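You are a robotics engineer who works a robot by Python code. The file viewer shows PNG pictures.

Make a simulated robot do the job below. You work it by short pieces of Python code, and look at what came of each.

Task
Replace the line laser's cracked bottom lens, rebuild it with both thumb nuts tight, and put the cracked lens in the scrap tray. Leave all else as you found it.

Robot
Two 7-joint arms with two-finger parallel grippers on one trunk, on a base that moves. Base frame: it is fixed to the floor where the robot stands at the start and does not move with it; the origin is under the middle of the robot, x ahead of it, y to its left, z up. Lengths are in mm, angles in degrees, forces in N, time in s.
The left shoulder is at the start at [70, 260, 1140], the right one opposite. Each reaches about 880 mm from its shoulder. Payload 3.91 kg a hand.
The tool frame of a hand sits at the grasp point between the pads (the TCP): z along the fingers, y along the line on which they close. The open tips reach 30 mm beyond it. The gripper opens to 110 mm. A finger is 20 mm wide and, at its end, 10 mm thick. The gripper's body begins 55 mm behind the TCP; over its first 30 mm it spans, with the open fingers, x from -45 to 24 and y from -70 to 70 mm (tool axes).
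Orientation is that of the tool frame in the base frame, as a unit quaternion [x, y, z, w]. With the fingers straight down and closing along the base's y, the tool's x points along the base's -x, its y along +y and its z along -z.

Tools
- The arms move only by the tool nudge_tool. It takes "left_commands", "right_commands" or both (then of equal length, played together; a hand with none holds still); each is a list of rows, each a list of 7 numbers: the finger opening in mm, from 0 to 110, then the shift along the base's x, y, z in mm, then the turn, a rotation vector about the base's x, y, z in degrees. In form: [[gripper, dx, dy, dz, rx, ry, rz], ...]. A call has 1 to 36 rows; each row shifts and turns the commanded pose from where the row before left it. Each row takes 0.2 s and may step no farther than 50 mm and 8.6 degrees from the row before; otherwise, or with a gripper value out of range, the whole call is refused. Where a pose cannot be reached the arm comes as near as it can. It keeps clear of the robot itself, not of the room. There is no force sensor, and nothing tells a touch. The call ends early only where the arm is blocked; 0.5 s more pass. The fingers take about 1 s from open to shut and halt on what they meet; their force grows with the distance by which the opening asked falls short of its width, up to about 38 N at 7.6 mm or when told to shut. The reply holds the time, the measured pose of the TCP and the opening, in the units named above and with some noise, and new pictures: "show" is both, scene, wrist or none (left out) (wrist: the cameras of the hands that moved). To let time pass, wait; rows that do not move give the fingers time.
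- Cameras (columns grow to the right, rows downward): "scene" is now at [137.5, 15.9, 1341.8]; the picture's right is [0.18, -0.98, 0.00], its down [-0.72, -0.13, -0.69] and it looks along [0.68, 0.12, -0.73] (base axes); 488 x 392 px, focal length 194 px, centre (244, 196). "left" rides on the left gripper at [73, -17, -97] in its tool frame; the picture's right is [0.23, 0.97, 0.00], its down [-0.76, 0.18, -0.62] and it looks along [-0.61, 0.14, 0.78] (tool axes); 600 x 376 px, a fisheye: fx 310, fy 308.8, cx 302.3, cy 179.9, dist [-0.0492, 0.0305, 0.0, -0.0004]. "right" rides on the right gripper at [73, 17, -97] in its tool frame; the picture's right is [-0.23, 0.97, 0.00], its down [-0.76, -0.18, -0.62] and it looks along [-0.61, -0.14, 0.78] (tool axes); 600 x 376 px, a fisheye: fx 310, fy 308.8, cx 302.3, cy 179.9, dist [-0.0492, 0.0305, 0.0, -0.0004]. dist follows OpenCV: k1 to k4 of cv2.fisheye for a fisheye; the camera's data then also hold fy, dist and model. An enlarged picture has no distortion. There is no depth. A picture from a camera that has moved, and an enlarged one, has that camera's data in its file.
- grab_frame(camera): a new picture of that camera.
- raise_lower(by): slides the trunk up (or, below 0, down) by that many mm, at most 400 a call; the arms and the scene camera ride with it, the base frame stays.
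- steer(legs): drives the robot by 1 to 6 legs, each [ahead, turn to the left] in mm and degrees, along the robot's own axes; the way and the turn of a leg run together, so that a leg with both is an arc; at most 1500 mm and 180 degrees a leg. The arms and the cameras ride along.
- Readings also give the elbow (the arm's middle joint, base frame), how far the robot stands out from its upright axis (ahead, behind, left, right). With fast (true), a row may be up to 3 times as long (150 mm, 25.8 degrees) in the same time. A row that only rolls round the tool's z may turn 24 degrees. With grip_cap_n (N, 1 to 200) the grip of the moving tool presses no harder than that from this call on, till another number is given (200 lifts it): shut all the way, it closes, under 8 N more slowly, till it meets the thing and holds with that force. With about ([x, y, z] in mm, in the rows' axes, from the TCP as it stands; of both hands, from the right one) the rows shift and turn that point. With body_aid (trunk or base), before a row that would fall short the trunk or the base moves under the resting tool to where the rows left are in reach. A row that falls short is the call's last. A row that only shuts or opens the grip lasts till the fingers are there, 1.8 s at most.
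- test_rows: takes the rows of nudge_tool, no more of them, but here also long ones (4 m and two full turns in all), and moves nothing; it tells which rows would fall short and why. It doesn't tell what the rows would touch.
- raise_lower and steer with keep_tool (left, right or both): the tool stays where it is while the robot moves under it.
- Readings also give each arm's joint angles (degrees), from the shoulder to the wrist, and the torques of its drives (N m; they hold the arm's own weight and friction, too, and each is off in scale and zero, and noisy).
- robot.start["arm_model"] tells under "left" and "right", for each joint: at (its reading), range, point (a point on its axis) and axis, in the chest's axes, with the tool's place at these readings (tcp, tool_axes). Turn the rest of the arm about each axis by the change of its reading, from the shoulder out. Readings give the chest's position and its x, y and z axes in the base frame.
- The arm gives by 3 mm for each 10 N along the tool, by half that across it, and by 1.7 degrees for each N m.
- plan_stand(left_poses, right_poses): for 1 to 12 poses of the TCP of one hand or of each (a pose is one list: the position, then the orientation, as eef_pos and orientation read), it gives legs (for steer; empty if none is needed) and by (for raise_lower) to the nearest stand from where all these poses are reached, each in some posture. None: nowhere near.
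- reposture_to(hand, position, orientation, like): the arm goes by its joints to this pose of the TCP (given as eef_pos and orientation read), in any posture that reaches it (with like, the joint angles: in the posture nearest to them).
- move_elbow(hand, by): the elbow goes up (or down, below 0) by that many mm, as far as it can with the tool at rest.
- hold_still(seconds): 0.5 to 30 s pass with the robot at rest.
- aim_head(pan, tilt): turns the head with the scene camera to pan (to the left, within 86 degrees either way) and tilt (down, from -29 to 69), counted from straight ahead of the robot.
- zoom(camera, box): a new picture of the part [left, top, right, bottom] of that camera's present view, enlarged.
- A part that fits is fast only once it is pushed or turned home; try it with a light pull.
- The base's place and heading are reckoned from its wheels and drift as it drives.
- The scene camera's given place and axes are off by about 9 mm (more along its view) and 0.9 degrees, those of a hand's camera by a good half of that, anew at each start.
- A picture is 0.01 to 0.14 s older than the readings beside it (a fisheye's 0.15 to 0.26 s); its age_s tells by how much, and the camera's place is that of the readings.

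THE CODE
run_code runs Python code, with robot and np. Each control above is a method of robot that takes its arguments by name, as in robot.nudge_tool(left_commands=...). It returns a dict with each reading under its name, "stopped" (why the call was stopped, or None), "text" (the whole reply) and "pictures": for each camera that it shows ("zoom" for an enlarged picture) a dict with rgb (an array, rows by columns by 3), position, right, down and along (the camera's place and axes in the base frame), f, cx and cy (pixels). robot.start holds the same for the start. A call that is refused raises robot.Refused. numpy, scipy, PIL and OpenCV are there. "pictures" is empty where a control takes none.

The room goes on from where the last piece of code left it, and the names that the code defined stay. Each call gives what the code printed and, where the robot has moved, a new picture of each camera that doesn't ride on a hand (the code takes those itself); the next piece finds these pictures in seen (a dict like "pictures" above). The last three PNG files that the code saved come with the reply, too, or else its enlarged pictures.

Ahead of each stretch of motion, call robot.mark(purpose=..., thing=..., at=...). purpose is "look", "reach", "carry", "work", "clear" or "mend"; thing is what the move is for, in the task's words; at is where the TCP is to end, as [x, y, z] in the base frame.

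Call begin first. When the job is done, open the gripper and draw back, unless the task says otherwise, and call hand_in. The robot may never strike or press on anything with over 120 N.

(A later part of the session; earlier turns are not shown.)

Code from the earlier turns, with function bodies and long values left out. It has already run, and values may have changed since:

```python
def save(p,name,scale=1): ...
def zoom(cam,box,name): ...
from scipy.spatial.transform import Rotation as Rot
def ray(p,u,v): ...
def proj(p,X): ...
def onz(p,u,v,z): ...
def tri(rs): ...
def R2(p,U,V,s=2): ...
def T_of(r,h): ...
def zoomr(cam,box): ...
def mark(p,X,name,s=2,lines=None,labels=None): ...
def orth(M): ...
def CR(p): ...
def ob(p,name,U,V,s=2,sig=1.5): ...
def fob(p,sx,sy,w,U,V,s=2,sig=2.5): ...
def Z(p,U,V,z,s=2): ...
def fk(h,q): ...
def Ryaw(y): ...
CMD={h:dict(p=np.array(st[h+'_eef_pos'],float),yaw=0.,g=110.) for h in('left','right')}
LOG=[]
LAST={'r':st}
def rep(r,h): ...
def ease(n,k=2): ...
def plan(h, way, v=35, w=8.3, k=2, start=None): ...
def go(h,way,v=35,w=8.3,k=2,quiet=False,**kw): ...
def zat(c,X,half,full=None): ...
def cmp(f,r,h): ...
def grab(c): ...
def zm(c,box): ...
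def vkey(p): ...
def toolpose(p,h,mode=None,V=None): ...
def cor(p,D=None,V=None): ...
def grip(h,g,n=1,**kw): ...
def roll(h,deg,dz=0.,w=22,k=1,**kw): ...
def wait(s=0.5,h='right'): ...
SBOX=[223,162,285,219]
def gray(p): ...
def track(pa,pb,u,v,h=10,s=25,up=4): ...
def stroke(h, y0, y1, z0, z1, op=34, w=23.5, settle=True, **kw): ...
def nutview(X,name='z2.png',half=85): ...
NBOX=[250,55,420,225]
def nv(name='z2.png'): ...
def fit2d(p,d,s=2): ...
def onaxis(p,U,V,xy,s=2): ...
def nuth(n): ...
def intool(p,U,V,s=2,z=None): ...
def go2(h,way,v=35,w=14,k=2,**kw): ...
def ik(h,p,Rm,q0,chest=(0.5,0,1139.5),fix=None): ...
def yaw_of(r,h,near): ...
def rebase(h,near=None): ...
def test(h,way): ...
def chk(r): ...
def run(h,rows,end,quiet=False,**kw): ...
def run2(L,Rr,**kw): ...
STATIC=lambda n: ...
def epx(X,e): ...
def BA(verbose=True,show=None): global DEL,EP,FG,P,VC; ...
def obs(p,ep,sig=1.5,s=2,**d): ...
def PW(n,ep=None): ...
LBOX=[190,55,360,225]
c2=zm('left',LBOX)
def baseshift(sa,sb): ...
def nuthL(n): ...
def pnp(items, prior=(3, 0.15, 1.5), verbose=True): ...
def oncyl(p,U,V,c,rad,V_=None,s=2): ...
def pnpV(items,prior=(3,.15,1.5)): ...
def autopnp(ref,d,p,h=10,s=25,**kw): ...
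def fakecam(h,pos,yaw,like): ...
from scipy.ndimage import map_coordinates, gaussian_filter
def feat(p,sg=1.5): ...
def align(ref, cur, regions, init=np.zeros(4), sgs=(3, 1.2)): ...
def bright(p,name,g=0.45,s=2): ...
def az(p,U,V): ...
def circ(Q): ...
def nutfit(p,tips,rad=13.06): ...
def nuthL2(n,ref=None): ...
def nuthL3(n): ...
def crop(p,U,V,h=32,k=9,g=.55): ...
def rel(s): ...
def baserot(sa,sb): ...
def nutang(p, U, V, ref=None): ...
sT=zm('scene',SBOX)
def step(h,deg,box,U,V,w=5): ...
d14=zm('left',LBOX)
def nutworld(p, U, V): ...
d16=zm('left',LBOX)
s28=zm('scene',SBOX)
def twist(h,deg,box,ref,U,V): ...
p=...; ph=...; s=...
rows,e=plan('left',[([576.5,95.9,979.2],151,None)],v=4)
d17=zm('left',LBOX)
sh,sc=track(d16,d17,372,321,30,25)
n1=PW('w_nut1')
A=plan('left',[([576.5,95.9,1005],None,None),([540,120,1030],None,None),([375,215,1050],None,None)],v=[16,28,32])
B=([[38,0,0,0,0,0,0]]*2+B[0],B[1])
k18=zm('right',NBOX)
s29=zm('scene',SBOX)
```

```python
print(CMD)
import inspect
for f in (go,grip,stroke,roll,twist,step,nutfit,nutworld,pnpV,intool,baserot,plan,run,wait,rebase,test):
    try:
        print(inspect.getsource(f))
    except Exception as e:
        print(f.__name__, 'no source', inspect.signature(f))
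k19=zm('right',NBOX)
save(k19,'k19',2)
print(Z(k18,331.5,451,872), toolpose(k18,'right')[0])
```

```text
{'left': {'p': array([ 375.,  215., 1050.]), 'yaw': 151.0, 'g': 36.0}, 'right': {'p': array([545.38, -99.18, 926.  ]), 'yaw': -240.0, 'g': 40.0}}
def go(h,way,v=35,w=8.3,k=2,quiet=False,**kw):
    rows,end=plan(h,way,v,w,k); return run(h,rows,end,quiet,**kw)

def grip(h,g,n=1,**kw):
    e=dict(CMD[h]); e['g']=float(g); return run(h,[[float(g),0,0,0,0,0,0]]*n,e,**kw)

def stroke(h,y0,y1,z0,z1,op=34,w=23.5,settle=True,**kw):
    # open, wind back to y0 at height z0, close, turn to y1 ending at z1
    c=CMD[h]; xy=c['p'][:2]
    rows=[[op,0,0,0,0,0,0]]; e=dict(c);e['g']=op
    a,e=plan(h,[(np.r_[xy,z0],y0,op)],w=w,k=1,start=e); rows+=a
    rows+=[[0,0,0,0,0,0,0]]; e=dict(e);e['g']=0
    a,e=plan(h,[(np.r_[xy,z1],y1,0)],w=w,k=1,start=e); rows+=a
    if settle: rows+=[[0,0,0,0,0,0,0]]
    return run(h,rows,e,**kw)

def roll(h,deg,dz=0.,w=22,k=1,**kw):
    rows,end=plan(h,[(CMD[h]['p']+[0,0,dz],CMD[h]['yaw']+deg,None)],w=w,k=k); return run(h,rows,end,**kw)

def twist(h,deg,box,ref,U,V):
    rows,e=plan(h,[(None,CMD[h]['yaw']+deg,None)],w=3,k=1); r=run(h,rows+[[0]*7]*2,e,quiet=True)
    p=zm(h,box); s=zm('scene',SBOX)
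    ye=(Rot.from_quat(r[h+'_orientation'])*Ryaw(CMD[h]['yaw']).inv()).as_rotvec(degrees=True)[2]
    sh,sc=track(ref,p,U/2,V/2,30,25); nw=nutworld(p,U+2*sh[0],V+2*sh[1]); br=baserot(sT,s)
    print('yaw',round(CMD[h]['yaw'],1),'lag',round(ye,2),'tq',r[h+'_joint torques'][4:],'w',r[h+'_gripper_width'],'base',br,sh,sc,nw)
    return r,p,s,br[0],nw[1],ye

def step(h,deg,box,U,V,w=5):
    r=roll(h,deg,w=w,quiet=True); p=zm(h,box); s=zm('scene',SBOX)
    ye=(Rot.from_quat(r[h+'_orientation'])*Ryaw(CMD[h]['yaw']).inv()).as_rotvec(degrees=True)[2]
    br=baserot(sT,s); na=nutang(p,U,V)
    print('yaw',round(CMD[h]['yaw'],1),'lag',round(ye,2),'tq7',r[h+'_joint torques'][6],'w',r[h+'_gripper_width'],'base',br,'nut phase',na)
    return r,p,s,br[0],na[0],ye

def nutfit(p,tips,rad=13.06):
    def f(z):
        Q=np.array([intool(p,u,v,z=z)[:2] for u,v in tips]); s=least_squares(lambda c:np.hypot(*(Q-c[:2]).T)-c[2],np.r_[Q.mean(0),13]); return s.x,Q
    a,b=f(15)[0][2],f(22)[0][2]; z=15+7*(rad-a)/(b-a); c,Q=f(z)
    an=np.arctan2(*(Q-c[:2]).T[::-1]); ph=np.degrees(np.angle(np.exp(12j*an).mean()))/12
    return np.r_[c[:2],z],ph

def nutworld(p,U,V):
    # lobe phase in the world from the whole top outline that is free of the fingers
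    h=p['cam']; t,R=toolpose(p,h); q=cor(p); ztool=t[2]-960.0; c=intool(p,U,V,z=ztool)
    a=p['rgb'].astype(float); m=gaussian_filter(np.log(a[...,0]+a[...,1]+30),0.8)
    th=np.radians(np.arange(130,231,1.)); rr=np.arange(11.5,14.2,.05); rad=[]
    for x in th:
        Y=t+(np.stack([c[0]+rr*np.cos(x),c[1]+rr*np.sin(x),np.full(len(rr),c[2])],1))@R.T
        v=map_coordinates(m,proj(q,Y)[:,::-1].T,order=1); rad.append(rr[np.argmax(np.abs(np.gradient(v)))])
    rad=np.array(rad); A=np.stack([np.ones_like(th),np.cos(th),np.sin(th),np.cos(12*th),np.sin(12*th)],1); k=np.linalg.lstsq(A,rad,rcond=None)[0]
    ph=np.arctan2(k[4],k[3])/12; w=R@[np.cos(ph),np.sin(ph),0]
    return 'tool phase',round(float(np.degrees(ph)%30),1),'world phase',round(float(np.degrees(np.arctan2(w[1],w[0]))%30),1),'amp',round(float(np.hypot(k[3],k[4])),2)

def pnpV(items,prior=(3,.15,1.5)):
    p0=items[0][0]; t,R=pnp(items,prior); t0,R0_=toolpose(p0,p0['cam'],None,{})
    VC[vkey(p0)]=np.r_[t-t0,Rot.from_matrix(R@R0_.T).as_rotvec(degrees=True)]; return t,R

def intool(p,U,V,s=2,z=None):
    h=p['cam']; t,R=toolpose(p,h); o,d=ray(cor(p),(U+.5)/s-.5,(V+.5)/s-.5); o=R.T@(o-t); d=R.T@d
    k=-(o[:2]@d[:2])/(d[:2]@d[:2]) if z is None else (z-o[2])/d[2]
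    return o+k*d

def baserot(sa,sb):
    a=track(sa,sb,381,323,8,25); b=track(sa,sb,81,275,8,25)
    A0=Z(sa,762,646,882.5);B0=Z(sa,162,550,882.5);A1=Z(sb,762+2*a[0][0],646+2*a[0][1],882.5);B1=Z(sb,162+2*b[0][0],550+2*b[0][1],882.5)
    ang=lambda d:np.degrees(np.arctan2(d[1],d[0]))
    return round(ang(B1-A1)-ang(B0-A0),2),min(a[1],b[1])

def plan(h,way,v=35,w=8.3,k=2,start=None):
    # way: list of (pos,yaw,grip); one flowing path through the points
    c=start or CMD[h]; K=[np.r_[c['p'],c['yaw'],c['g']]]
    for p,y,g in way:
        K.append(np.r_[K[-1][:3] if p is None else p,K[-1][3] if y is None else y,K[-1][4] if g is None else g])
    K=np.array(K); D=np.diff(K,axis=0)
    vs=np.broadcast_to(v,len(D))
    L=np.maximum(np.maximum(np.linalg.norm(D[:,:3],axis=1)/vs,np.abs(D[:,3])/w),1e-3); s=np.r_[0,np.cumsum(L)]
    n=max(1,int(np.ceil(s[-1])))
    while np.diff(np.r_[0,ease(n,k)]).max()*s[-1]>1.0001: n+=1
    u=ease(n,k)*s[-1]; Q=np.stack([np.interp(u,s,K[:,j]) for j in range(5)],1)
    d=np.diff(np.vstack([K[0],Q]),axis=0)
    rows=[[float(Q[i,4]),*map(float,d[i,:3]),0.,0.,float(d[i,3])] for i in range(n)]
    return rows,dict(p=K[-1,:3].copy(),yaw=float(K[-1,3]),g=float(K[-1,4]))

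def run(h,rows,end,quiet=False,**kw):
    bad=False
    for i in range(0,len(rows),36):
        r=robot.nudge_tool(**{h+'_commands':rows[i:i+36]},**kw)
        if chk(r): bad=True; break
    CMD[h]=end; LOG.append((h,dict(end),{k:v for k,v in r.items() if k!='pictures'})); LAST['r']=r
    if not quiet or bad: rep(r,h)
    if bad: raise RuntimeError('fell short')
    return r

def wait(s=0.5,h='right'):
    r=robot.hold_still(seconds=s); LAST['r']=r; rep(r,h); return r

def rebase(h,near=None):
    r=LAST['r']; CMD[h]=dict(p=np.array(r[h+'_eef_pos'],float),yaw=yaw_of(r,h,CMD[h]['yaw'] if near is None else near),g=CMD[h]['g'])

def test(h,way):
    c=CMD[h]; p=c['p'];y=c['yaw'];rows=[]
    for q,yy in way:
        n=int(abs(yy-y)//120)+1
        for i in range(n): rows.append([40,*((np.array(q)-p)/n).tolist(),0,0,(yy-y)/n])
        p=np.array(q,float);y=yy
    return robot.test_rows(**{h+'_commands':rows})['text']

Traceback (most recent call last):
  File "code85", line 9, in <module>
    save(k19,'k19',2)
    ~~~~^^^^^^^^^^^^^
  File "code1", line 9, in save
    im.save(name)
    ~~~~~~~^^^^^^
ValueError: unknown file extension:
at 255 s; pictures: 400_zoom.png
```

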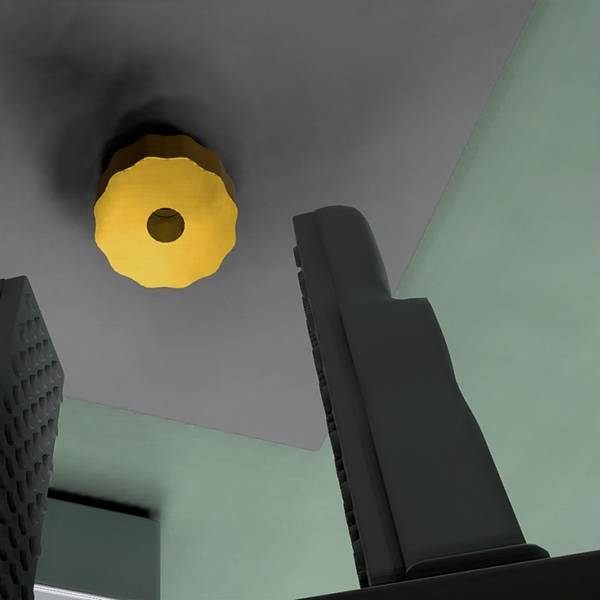

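```python
print(Z(k19,331.5,451,872), toolpose(k19,'right')[0], Z(k18,331.5,451,872), toolpose(k18,'right')[0])
print(intool(k19,331.5,451,z=55.8))
print(LAST['r']['right_eef_pos'])
for l in LOG[-14:]:
    print(l[0], np.round(l[1]['p'],1), l[1]['yaw'], l[1]['g'], l[2][l[0]+'_eef_pos'], l[2][l[0]+'_gripper_width'])
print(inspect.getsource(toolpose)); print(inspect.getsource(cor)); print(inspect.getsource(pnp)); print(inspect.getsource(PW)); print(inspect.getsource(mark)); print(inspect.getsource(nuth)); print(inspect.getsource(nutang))
```

```text
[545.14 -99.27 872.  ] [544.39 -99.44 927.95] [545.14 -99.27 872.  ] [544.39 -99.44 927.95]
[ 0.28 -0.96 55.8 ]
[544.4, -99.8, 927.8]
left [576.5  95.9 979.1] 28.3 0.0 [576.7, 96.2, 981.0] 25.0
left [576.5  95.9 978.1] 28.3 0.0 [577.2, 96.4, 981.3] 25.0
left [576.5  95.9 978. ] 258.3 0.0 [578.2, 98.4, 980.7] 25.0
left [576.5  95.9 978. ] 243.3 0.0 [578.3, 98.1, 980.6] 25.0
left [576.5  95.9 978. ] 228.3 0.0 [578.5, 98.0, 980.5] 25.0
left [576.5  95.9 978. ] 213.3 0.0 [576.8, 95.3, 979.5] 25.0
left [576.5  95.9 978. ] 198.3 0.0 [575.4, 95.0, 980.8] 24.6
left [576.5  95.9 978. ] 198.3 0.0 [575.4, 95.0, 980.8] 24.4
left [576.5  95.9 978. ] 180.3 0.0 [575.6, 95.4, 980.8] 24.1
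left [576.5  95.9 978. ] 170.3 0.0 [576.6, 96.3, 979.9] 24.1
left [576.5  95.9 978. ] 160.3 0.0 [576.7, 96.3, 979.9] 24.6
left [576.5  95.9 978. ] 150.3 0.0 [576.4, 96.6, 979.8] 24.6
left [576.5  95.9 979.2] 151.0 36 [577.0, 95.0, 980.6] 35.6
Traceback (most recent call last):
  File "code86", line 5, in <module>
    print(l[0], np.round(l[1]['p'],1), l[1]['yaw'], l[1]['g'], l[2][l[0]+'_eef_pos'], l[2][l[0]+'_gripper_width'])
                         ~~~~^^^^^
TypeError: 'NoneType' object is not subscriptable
at 255 s; pictures: none, as the robot has not moved
```

```python
d=Z(k19,331.5,451,872)-toolpose(k19,'right')[0]
tgt=CMD['right']['p']+d+[0,0,18.8]; print(tgt)
robot.mark(purpose='reach',thing='right thumb nut',at=tgt.tolist())
r=go('right',[(tgt,-240,36)],v=15)
wait()
k20=zm('right',NBOX); mark(cor(k20),None,'k20.png')
```

```text
[546.14 -99.01 888.85]
right t 256.0 stop None cmd [546.1 -99.  888.8] -240.0 | err [-0.4 -0.5  2.2] [-0.06 -0.1  -0.26] w 35.8
   q [112.6, 6.7, -126.9, 93.0, -54.9, 20.6, 55.6] tq [15.67, 2.99, 8.78, -1.59, 0.17, -0.12, -0.11] chest [-0.3, 0.2, 1138.7]
right t 256.5 stop None cmd [546.1 -99.  888.8] -240.0 | err [-0.3 -0.6  2.4] [ 0.04 -0.16 -0.26] w 35.8
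   q [112.6, 6.7, -126.9, 93.0, -55.0, 20.6, 55.6] tq [15.75, 2.68, 8.34, -1.12, 0.26, -0.04, -0.14] chest [-0.3, 0.2, 1138.7]
at 257 s; pictures: scene, k20.png
```

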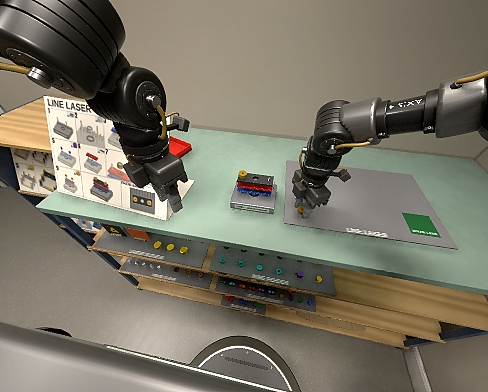

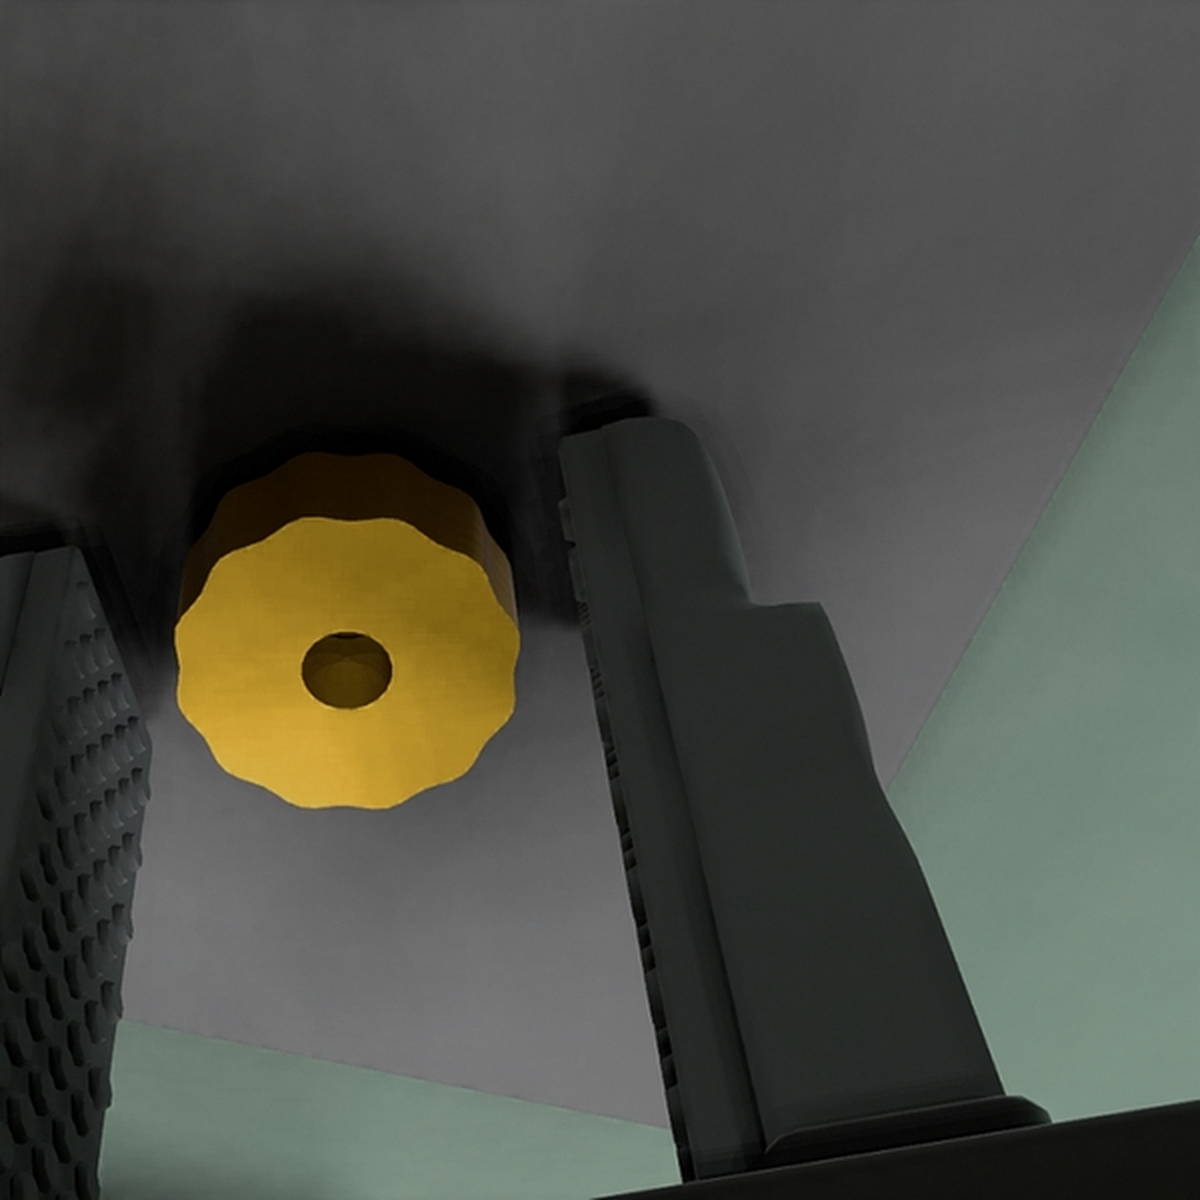

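```python
tips=[(298,517),(399,519),(483,563),(520,638),(514,713),(467,774),(387,808),(300,806),(220,768),(178,700),(175,630),(217,555)]
print(nutfit(k20,tips)); print(intool(k20,347,671), toolpose(k20,'right')[0])
```

```text
(array([ 0.53,  0.35, 19.2 ]), np.float64(0.22482337057295732))
[-0.04  0.19 20.01] [546.09 -98.85 890.44]
at 257 s; pictures: none, as the robot has not moved
```

```python
r=grip('right',0,grip_cap_n=25)
w=r['right_gripper_width']
if 23<w<27:
    robot.mark(purpose='carry',thing='right thumb nut',at=[576.0,16.2,984])
    r=go('right',[((548,-96,935),-228,0),((560,-60,995),-185,0),((573,2,1003),-145,0),((576.0,16.2,993),-135,0)],v=30)
    wait()
    k21=zm('right',NBOX); mark(cor(k21),None,'k21.png')
    f21=grab('right')
    k22=zm('right',[150,0,480,260]); mark(cor(k22),[PW(n) for n in ('postR','nhole','nblackTFR','nblackTRR','baseTFR','baseTRR','baseTFL')],'k22.png')
```

```text
right t 257.8 stop None cmd [546.1 -99.  888.8] -240.0 | err [-0.  -0.6  2.2] [-0.06 -0.1  -0.26] w 24.6
   q [112.6, 6.6, -126.9, 92.9, -55.0, 20.7, 55.5] tq [15.62, 1.76, 8.03, -1.78, 0.26, -0.03, -0.24] chest [-0.4, 0.1, 1138.7]
right t 261.2 stop None cmd [576.   16.2 993. ] -135.0 | err [-0.3  0.9  0.7] [-0.21 -0.09 -0.44] w 24.6
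   q [121.5, -12.0, -129.2, 70.0, -55.6, 43.8, -49.8] tq [15.03, 6.78, 5.93, -3.72, 0.35, -0.14, -0.01] chest [0.4, -0.7, 1140.3]
right t 261.7 stop None cmd [576.   16.2 993. ] -135.0 | err [-2.2  0.6  1.6] [-0.26  0.02  0.03] w 24.6
   q [121.6, -12.0, -129.2, 70.3, -55.4, 43.8, -50.1] tq [15.25, 7.39, 5.96, -3.56, 0.23, 0.03, -0.16] chest [0.4, -0.8, 1140.3]
at 262 s; pictures: scene, k21.png, k22.png
```

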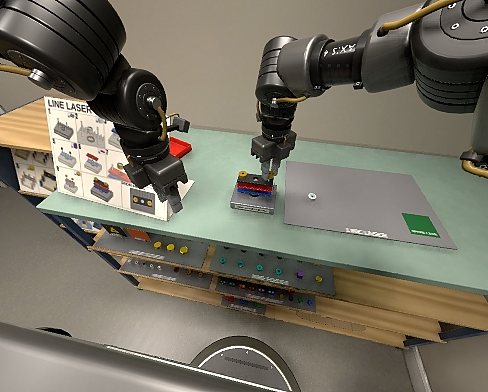

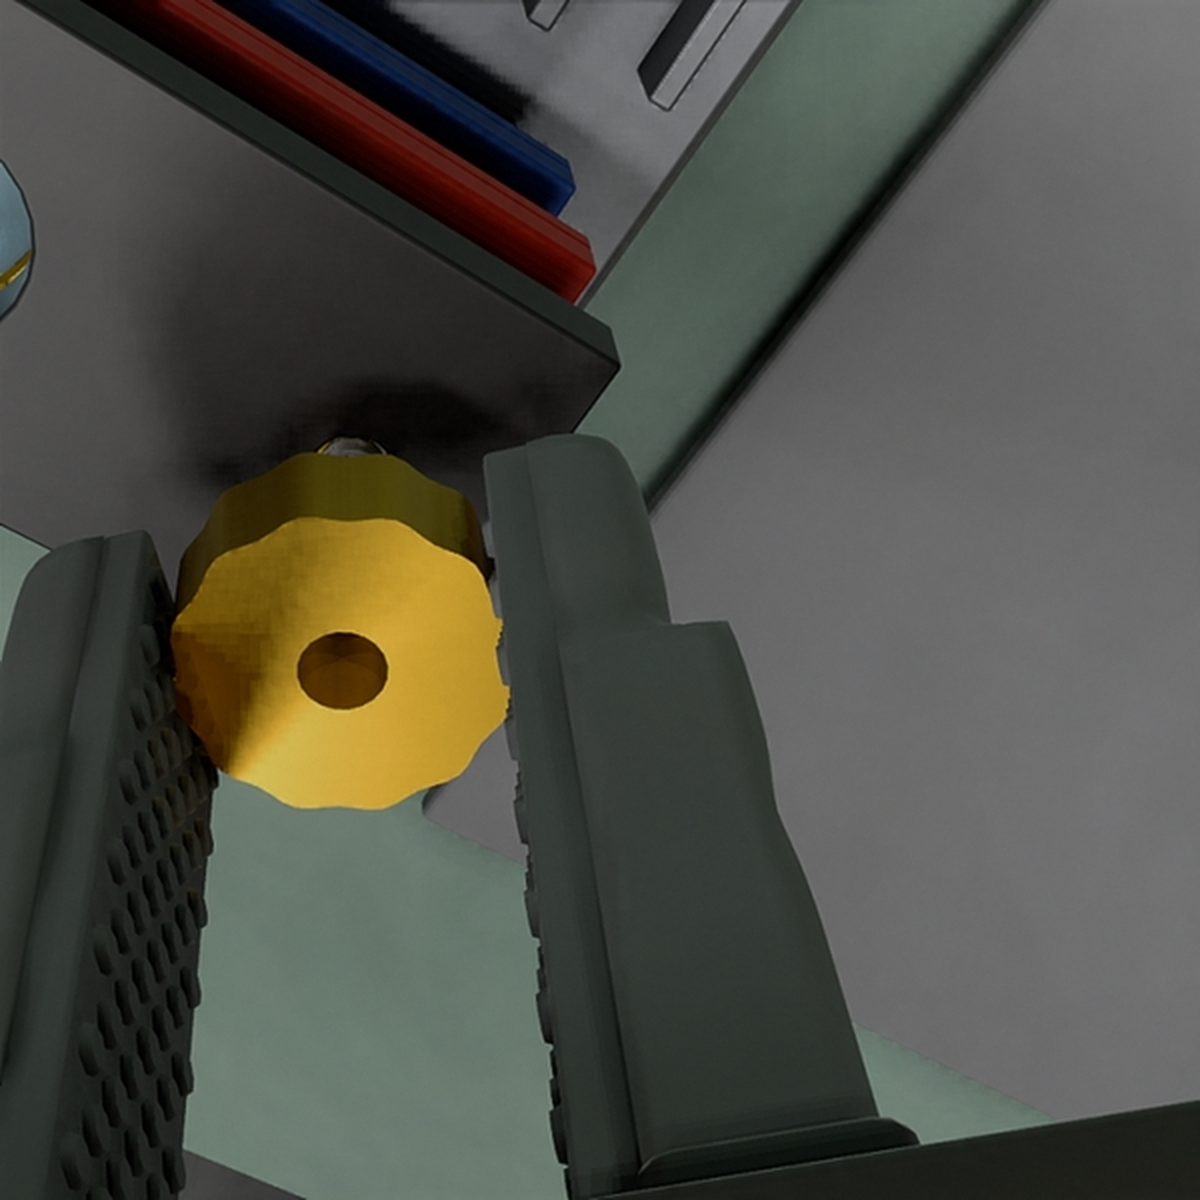

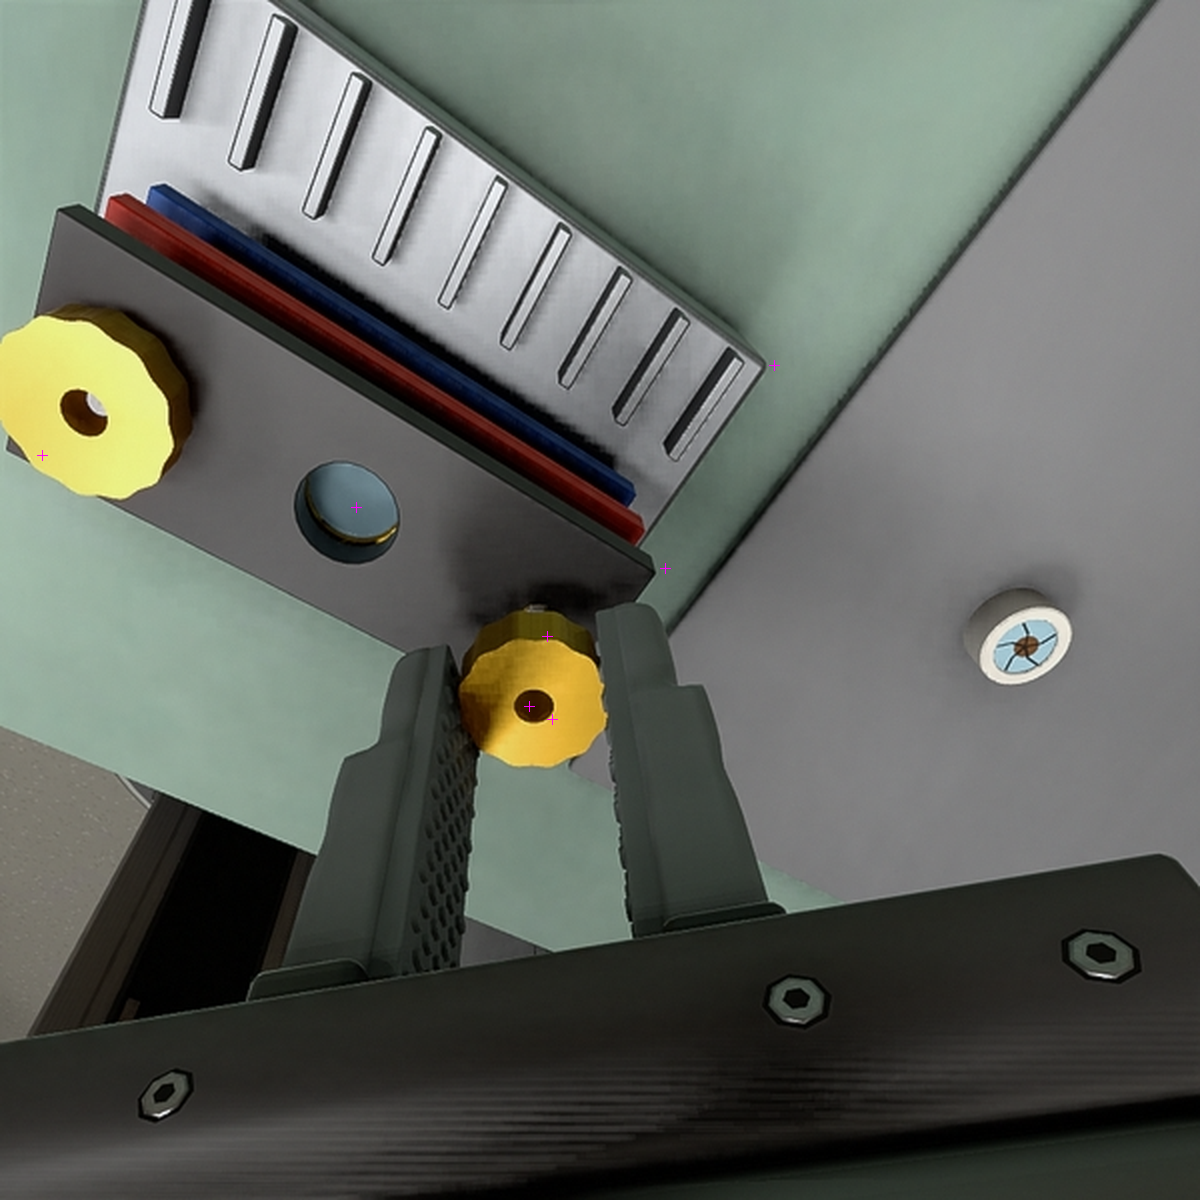

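```python
print({n:PW(n).round(2) for n in ('postR','postL','nhole','nblackTFR','nblackTRR','nblackTRL','nblackTFL','baseTRR')})
tips=[(294,517),(395,519),(479,563),(463,774),(383,809),(296,806),(216,768),(171,630),(213,555)]
nf=nutfit(k21,tips); print(nf)
t,R=pnpV([(k22,{'nhole':(347,512),'nblackTRR':(655,572),'nblackTRL':(57,208),'nblackTFL':(7,449),'baseTRR':(765,366)},1.5),(k21,{'nblackTRR':(620,364)},2)])
nb=t+R@(nf[0]+[0,0,14]); print('nut bottom',nb,'post',PW('postR'),'off',PW('postR')-nb)
pr=PW('postR'); th=np.radians(np.arange(0,361,10))
circ=lambda c,r,z:np.stack([c[0]+r*np.cos(th),c[1]+r*np.sin(th),np.full(len(th),z)],1)
k23=zm('right',[280,95,320,135])
mark(cor(k23),None,'k23.png',lines=[circ(pr,3.3,946),circ(pr,3,946)])
mark(cor(k22),[PW(n) for n in ('postR','nhole','nblackTFR','nblackTRR','baseTFR','baseTRR','nblackTRL','nblackTFL')]+[np.r_[PW('postL')[:2],960]],'k22.png',lines=[circ(PW('nhole'),10,PW('nhole')[2])])
```

```text
{'postR': array([576.83,  16.26, 954.16]), 'postL': array([576.96,  96.07, 954.11]), 'nhole': array([577.28,  56.27, 946.12]), 'nblackTFR': array([557.47,   2.74, 946.59]), 'nblackTRR': array([596.8 ,   2.58, 946.63]), 'nblackTRL': array([597.3 , 109.94, 946.31]), 'nblackTFL': array([557.83, 110.09, 946.37]), 'baseTRR': array([630.76, -13.  , 882.54])}
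(array([ 0.84,  0.13, 18.79]), np.float64(-0.08210785530189686))
corr [ 1.68 -0.97  0.4  -0.02  0.04 -0.47] res [ 0.2  0.7  0.2 -0.2  0.1 -0.2 -0.3  0.1  0.3  0.6 -0.2 -0.5] tcp [575.24  16.11 994.9 ] yaw [-135.37    0.07   -0.12]
nut bottom [575.89  16.55 962.11] post [576.83  16.26 954.16] off [ 0.93 -0.29 -7.95]
at 262 s; pictures: k23.png, k22.png
```

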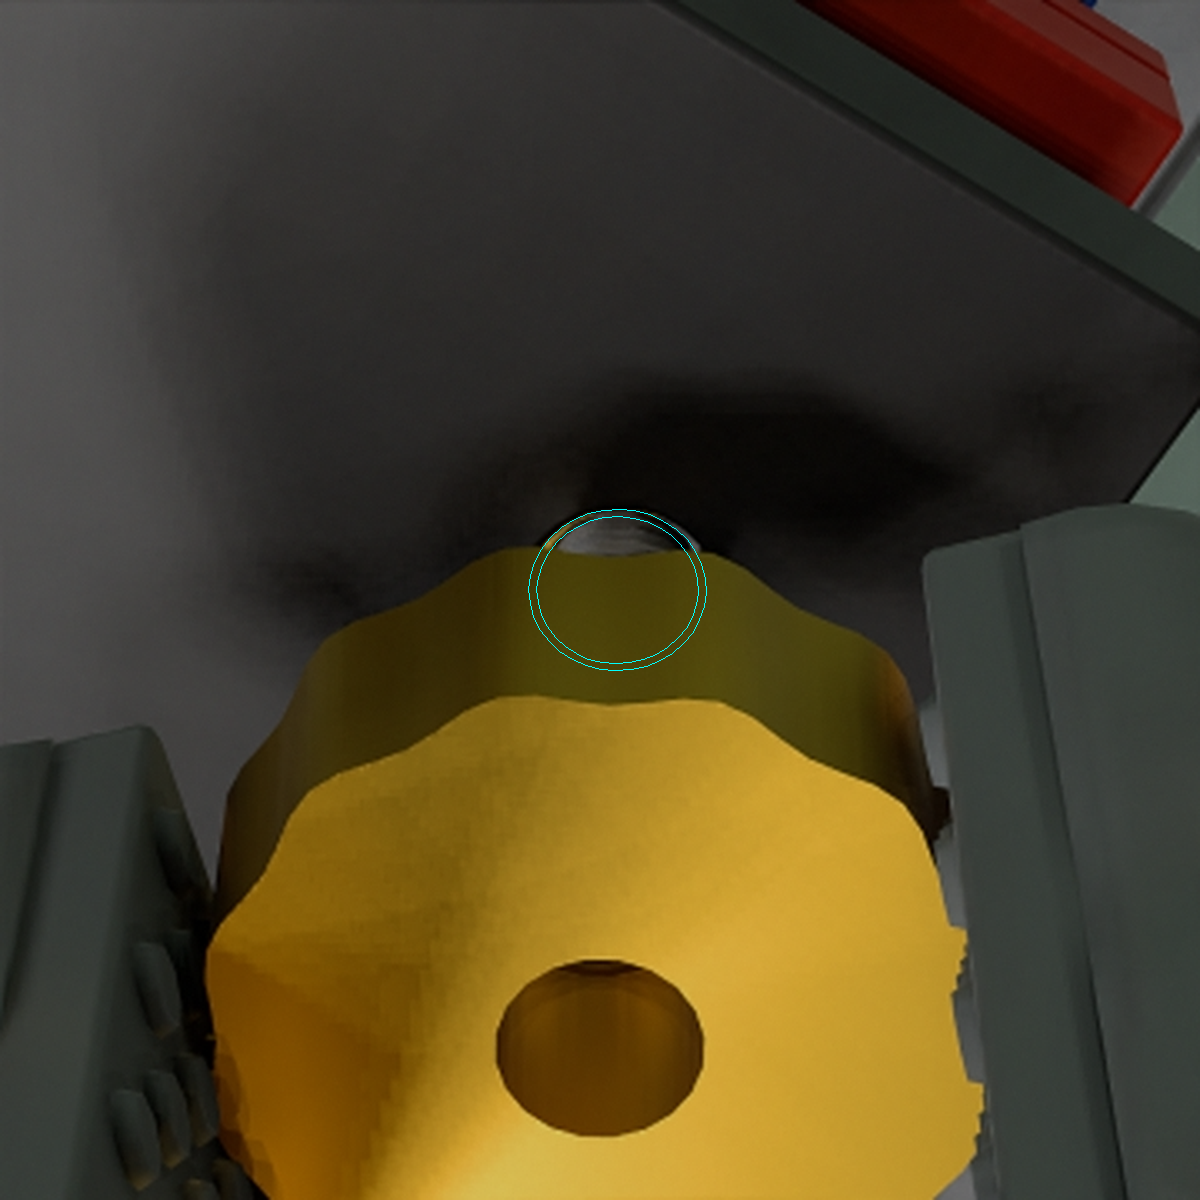

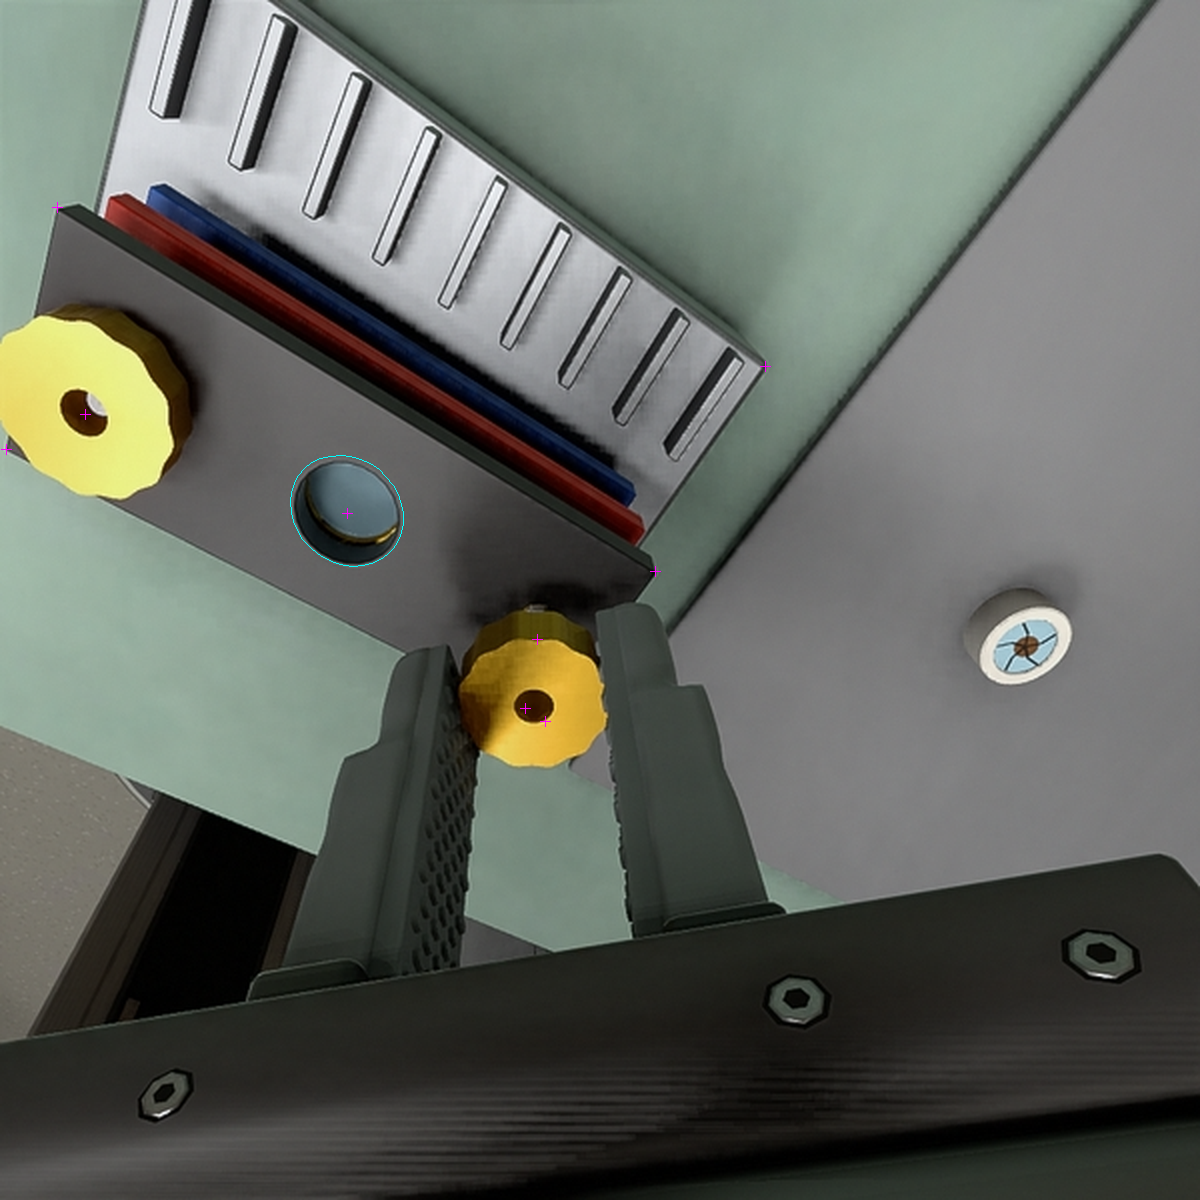

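```python
tgt=CMD['right']['p']+[0.6,-0.3,-12.3]
r=go('right',[(tgt,-135,0)],v=3.2,k=1)
wait()
k24=zm('right',NBOX); k25=zm('right',[150,0,480,260]); mark(cor(k25),[PW(n) for n in ('nhole','nblackTRR','baseTRR','nblackTRL','nblackTFL')],'k25.png'); mark(cor(k24),None,'k24.png')
```

```text
right t 263.0 stop None cmd [576.6  15.9 980.7] -135.0 | err [-1.3 -0.3  1.3] [-0.21 -0.09  0.03] w 24.6
   q [119.2, -11.4, -126.7, 69.5, -58.8, 41.0, -52.1] tq [14.3, 5.19, 6.19, -2.86, 0.25, 0.44, 0.01] chest [0.6, -1.1, 1140.3]
right t 263.5 stop None cmd [576.6  15.9 980.7] -135.0 | err [-1.3 -0.3  1.3] [-0.21 -0.09  0.03] w 24.6
   q [119.2, -11.4, -126.7, 69.4, -58.8, 41.0, -52.1] tq [13.66, 5.47, 6.44, -1.94, 0.28, 0.51, -0.15] chest [0.5, -1.0, 1140.3]
at 264 s; pictures: scene, k25.png, k24.png
```

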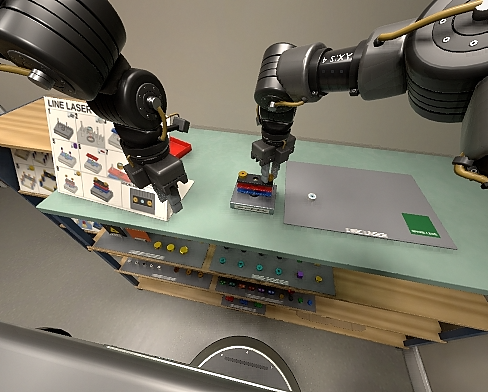

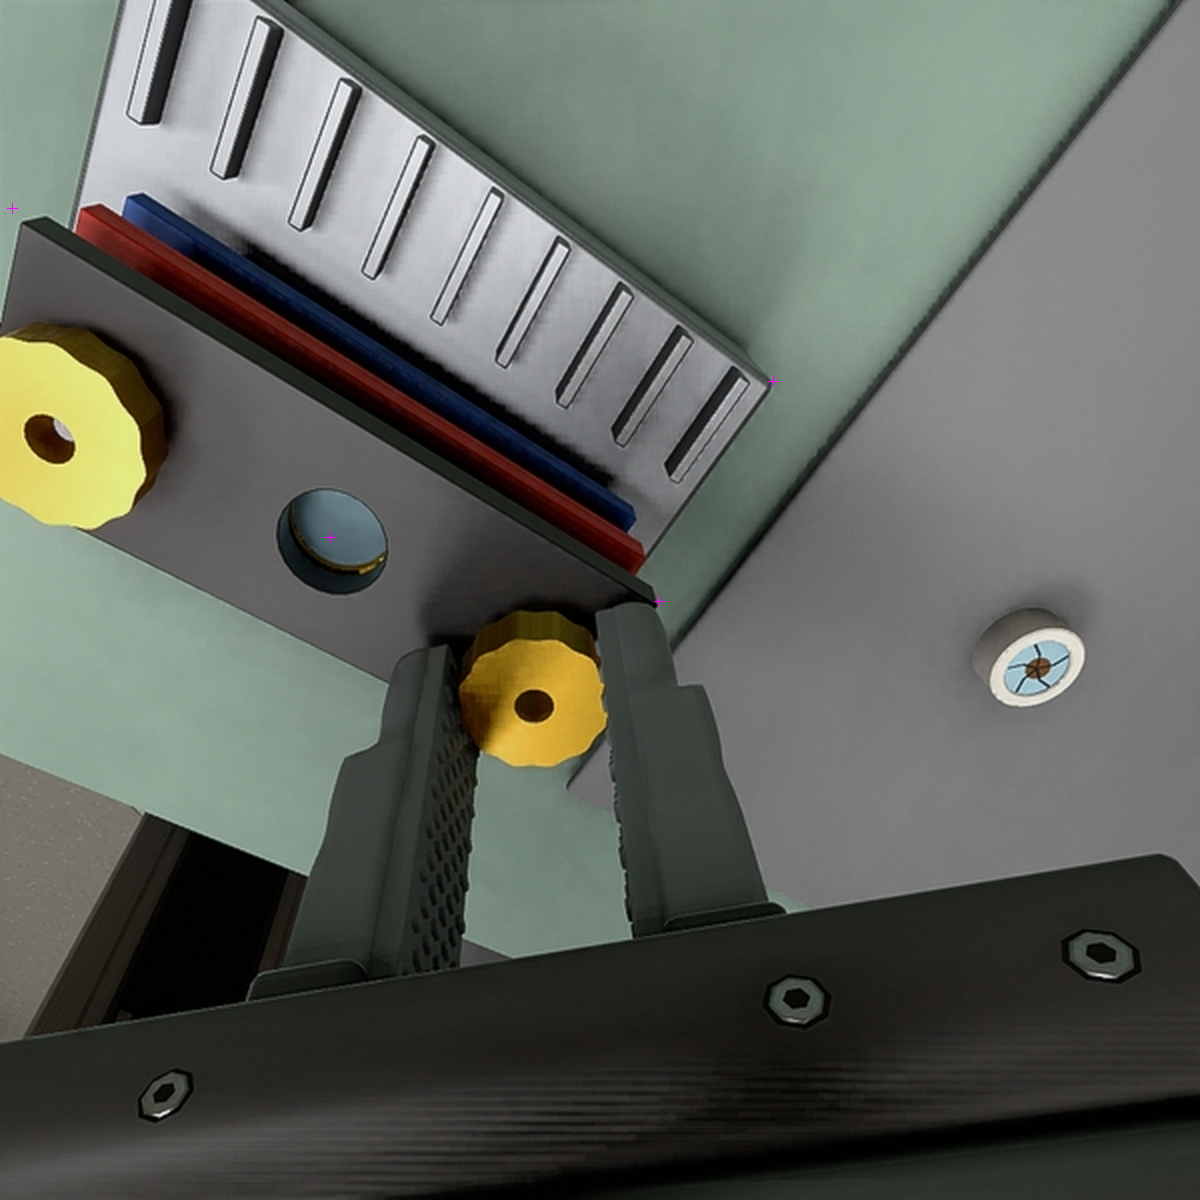

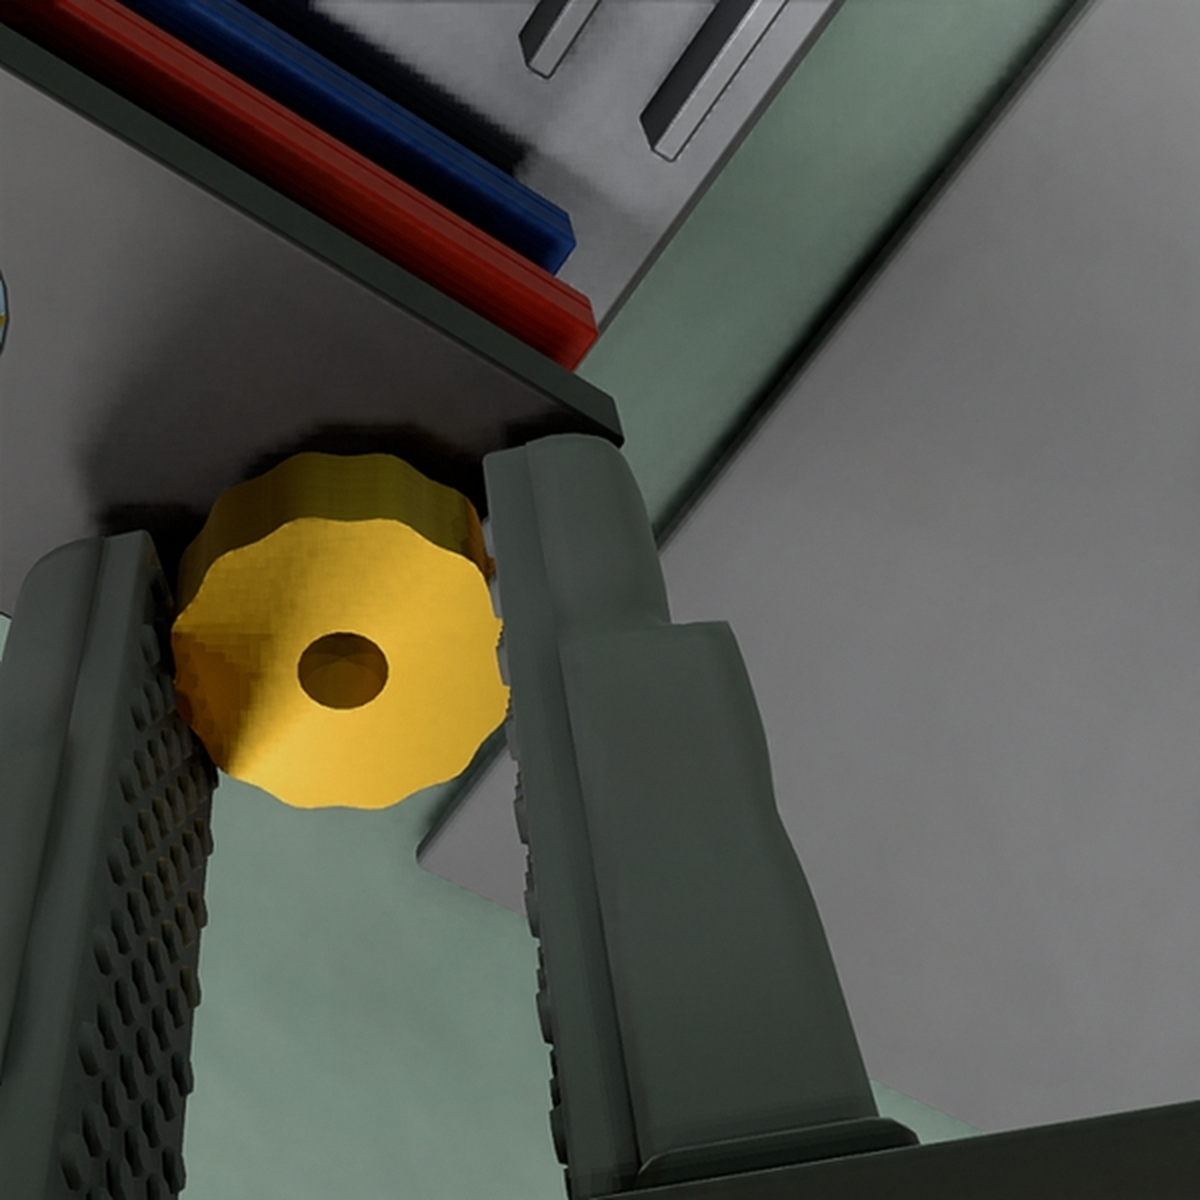

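```python
t,R=pnpV([(k25,{'nhole':(332,541),'nblackTRR':(657,603),'nblackTRL':(21,221),'baseTRR':(770,382),(*PW('postL')[:2],960.3):(49,438)},1.5),(k24,{'nblackTRR':(623,442)},2)])
nb=t+R@(nf[0]); print('nut top',nb,'post',PW('postR'))
sT=zm('scene',SBOX); mark(cor(sT),None,'sT.png')
```

```text
corr [ 1.25  0.54  1.47 -0.01  0.09  0.01] res [ 0.2  0.4 -0.2  0.8 -0.8 -1.2  0.7  2.6  0.5  1.7 -0.1 -2.3] tcp [576.61  15.89 983.87] yaw [-134.87    0.03   -0.25]
nut top [577.28  16.32 965.08] post [576.83  16.26 954.16]
at 264 s; pictures: sT.png
```

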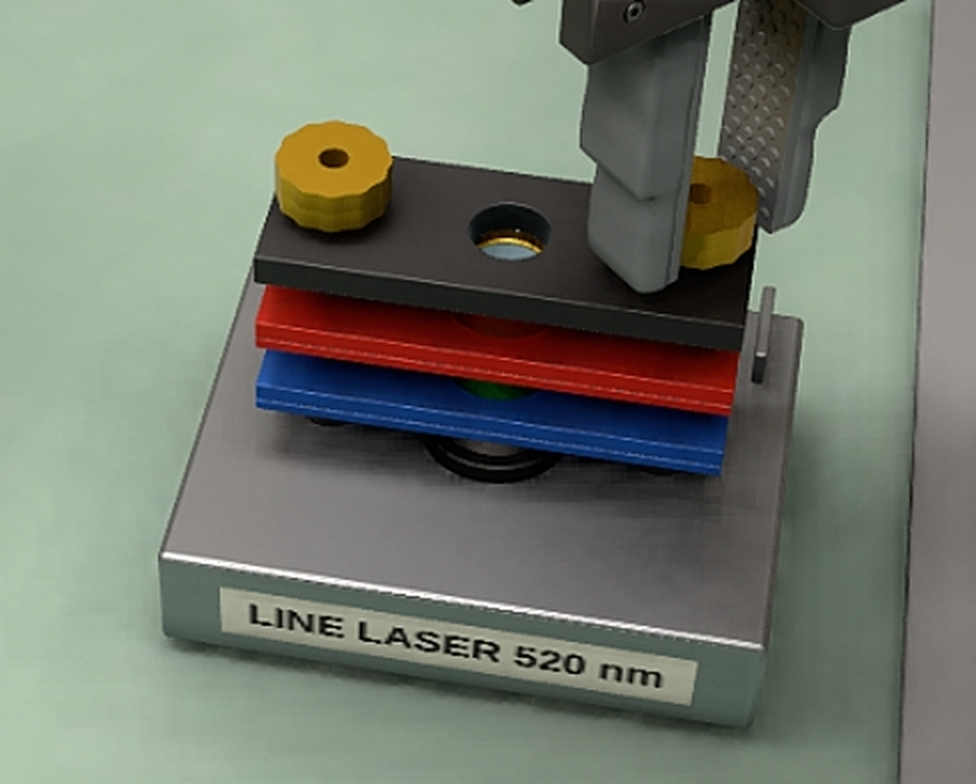

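```python
robot.mark(purpose='work',thing='right thumb nut',at=[576.6,15.9,979])
r=roll('right',-220,-1.6,w=20)
wait()
k26=zm('right',NBOX); k27=zm('right',[150,0,480,260]); mark(cor(k27),[PW(n) for n in ('nhole','nblackTFR','baseTFR','baseTFL','nblackTFL')],'k27.png'); mark(cor(k26),None,'k26.png')
s=zm('scene',SBOX); print(baserot(sT,s)); mark(cor(s),None,'s.png')
```

```text
right t 266.3 stop None cmd [576.6  15.9 979.1] -355.0 | err [-0.2 -0.3  4.5] [ 0.23 -0.1  -0.07] w 24.6
   q [112.7, -9.5, -113.5, 63.6, -75.2, 32.0, 157.7] tq [12.85, 4.08, 7.5, -0.41, -0.08, 0.63, -0.09] chest [0.5, -0.9, 1140.7]
right t 266.8 stop None cmd [576.6  15.9 979.1] -355.0 | err [-0.2 -0.3  4.5] [ 0.24 -0.22 -0.19] w 24.6
   q [112.7, -9.5, -113.5, 63.6, -75.2, 31.9, 157.8] tq [13.75, 3.45, 6.55, -0.31, -0.11, 0.78, -0.09] chest [0.4, -0.9, 1140.7]
(np.float64(0.01), 0.95)
at 267 s; pictures: scene, k27.png, k26.png, s.png
```

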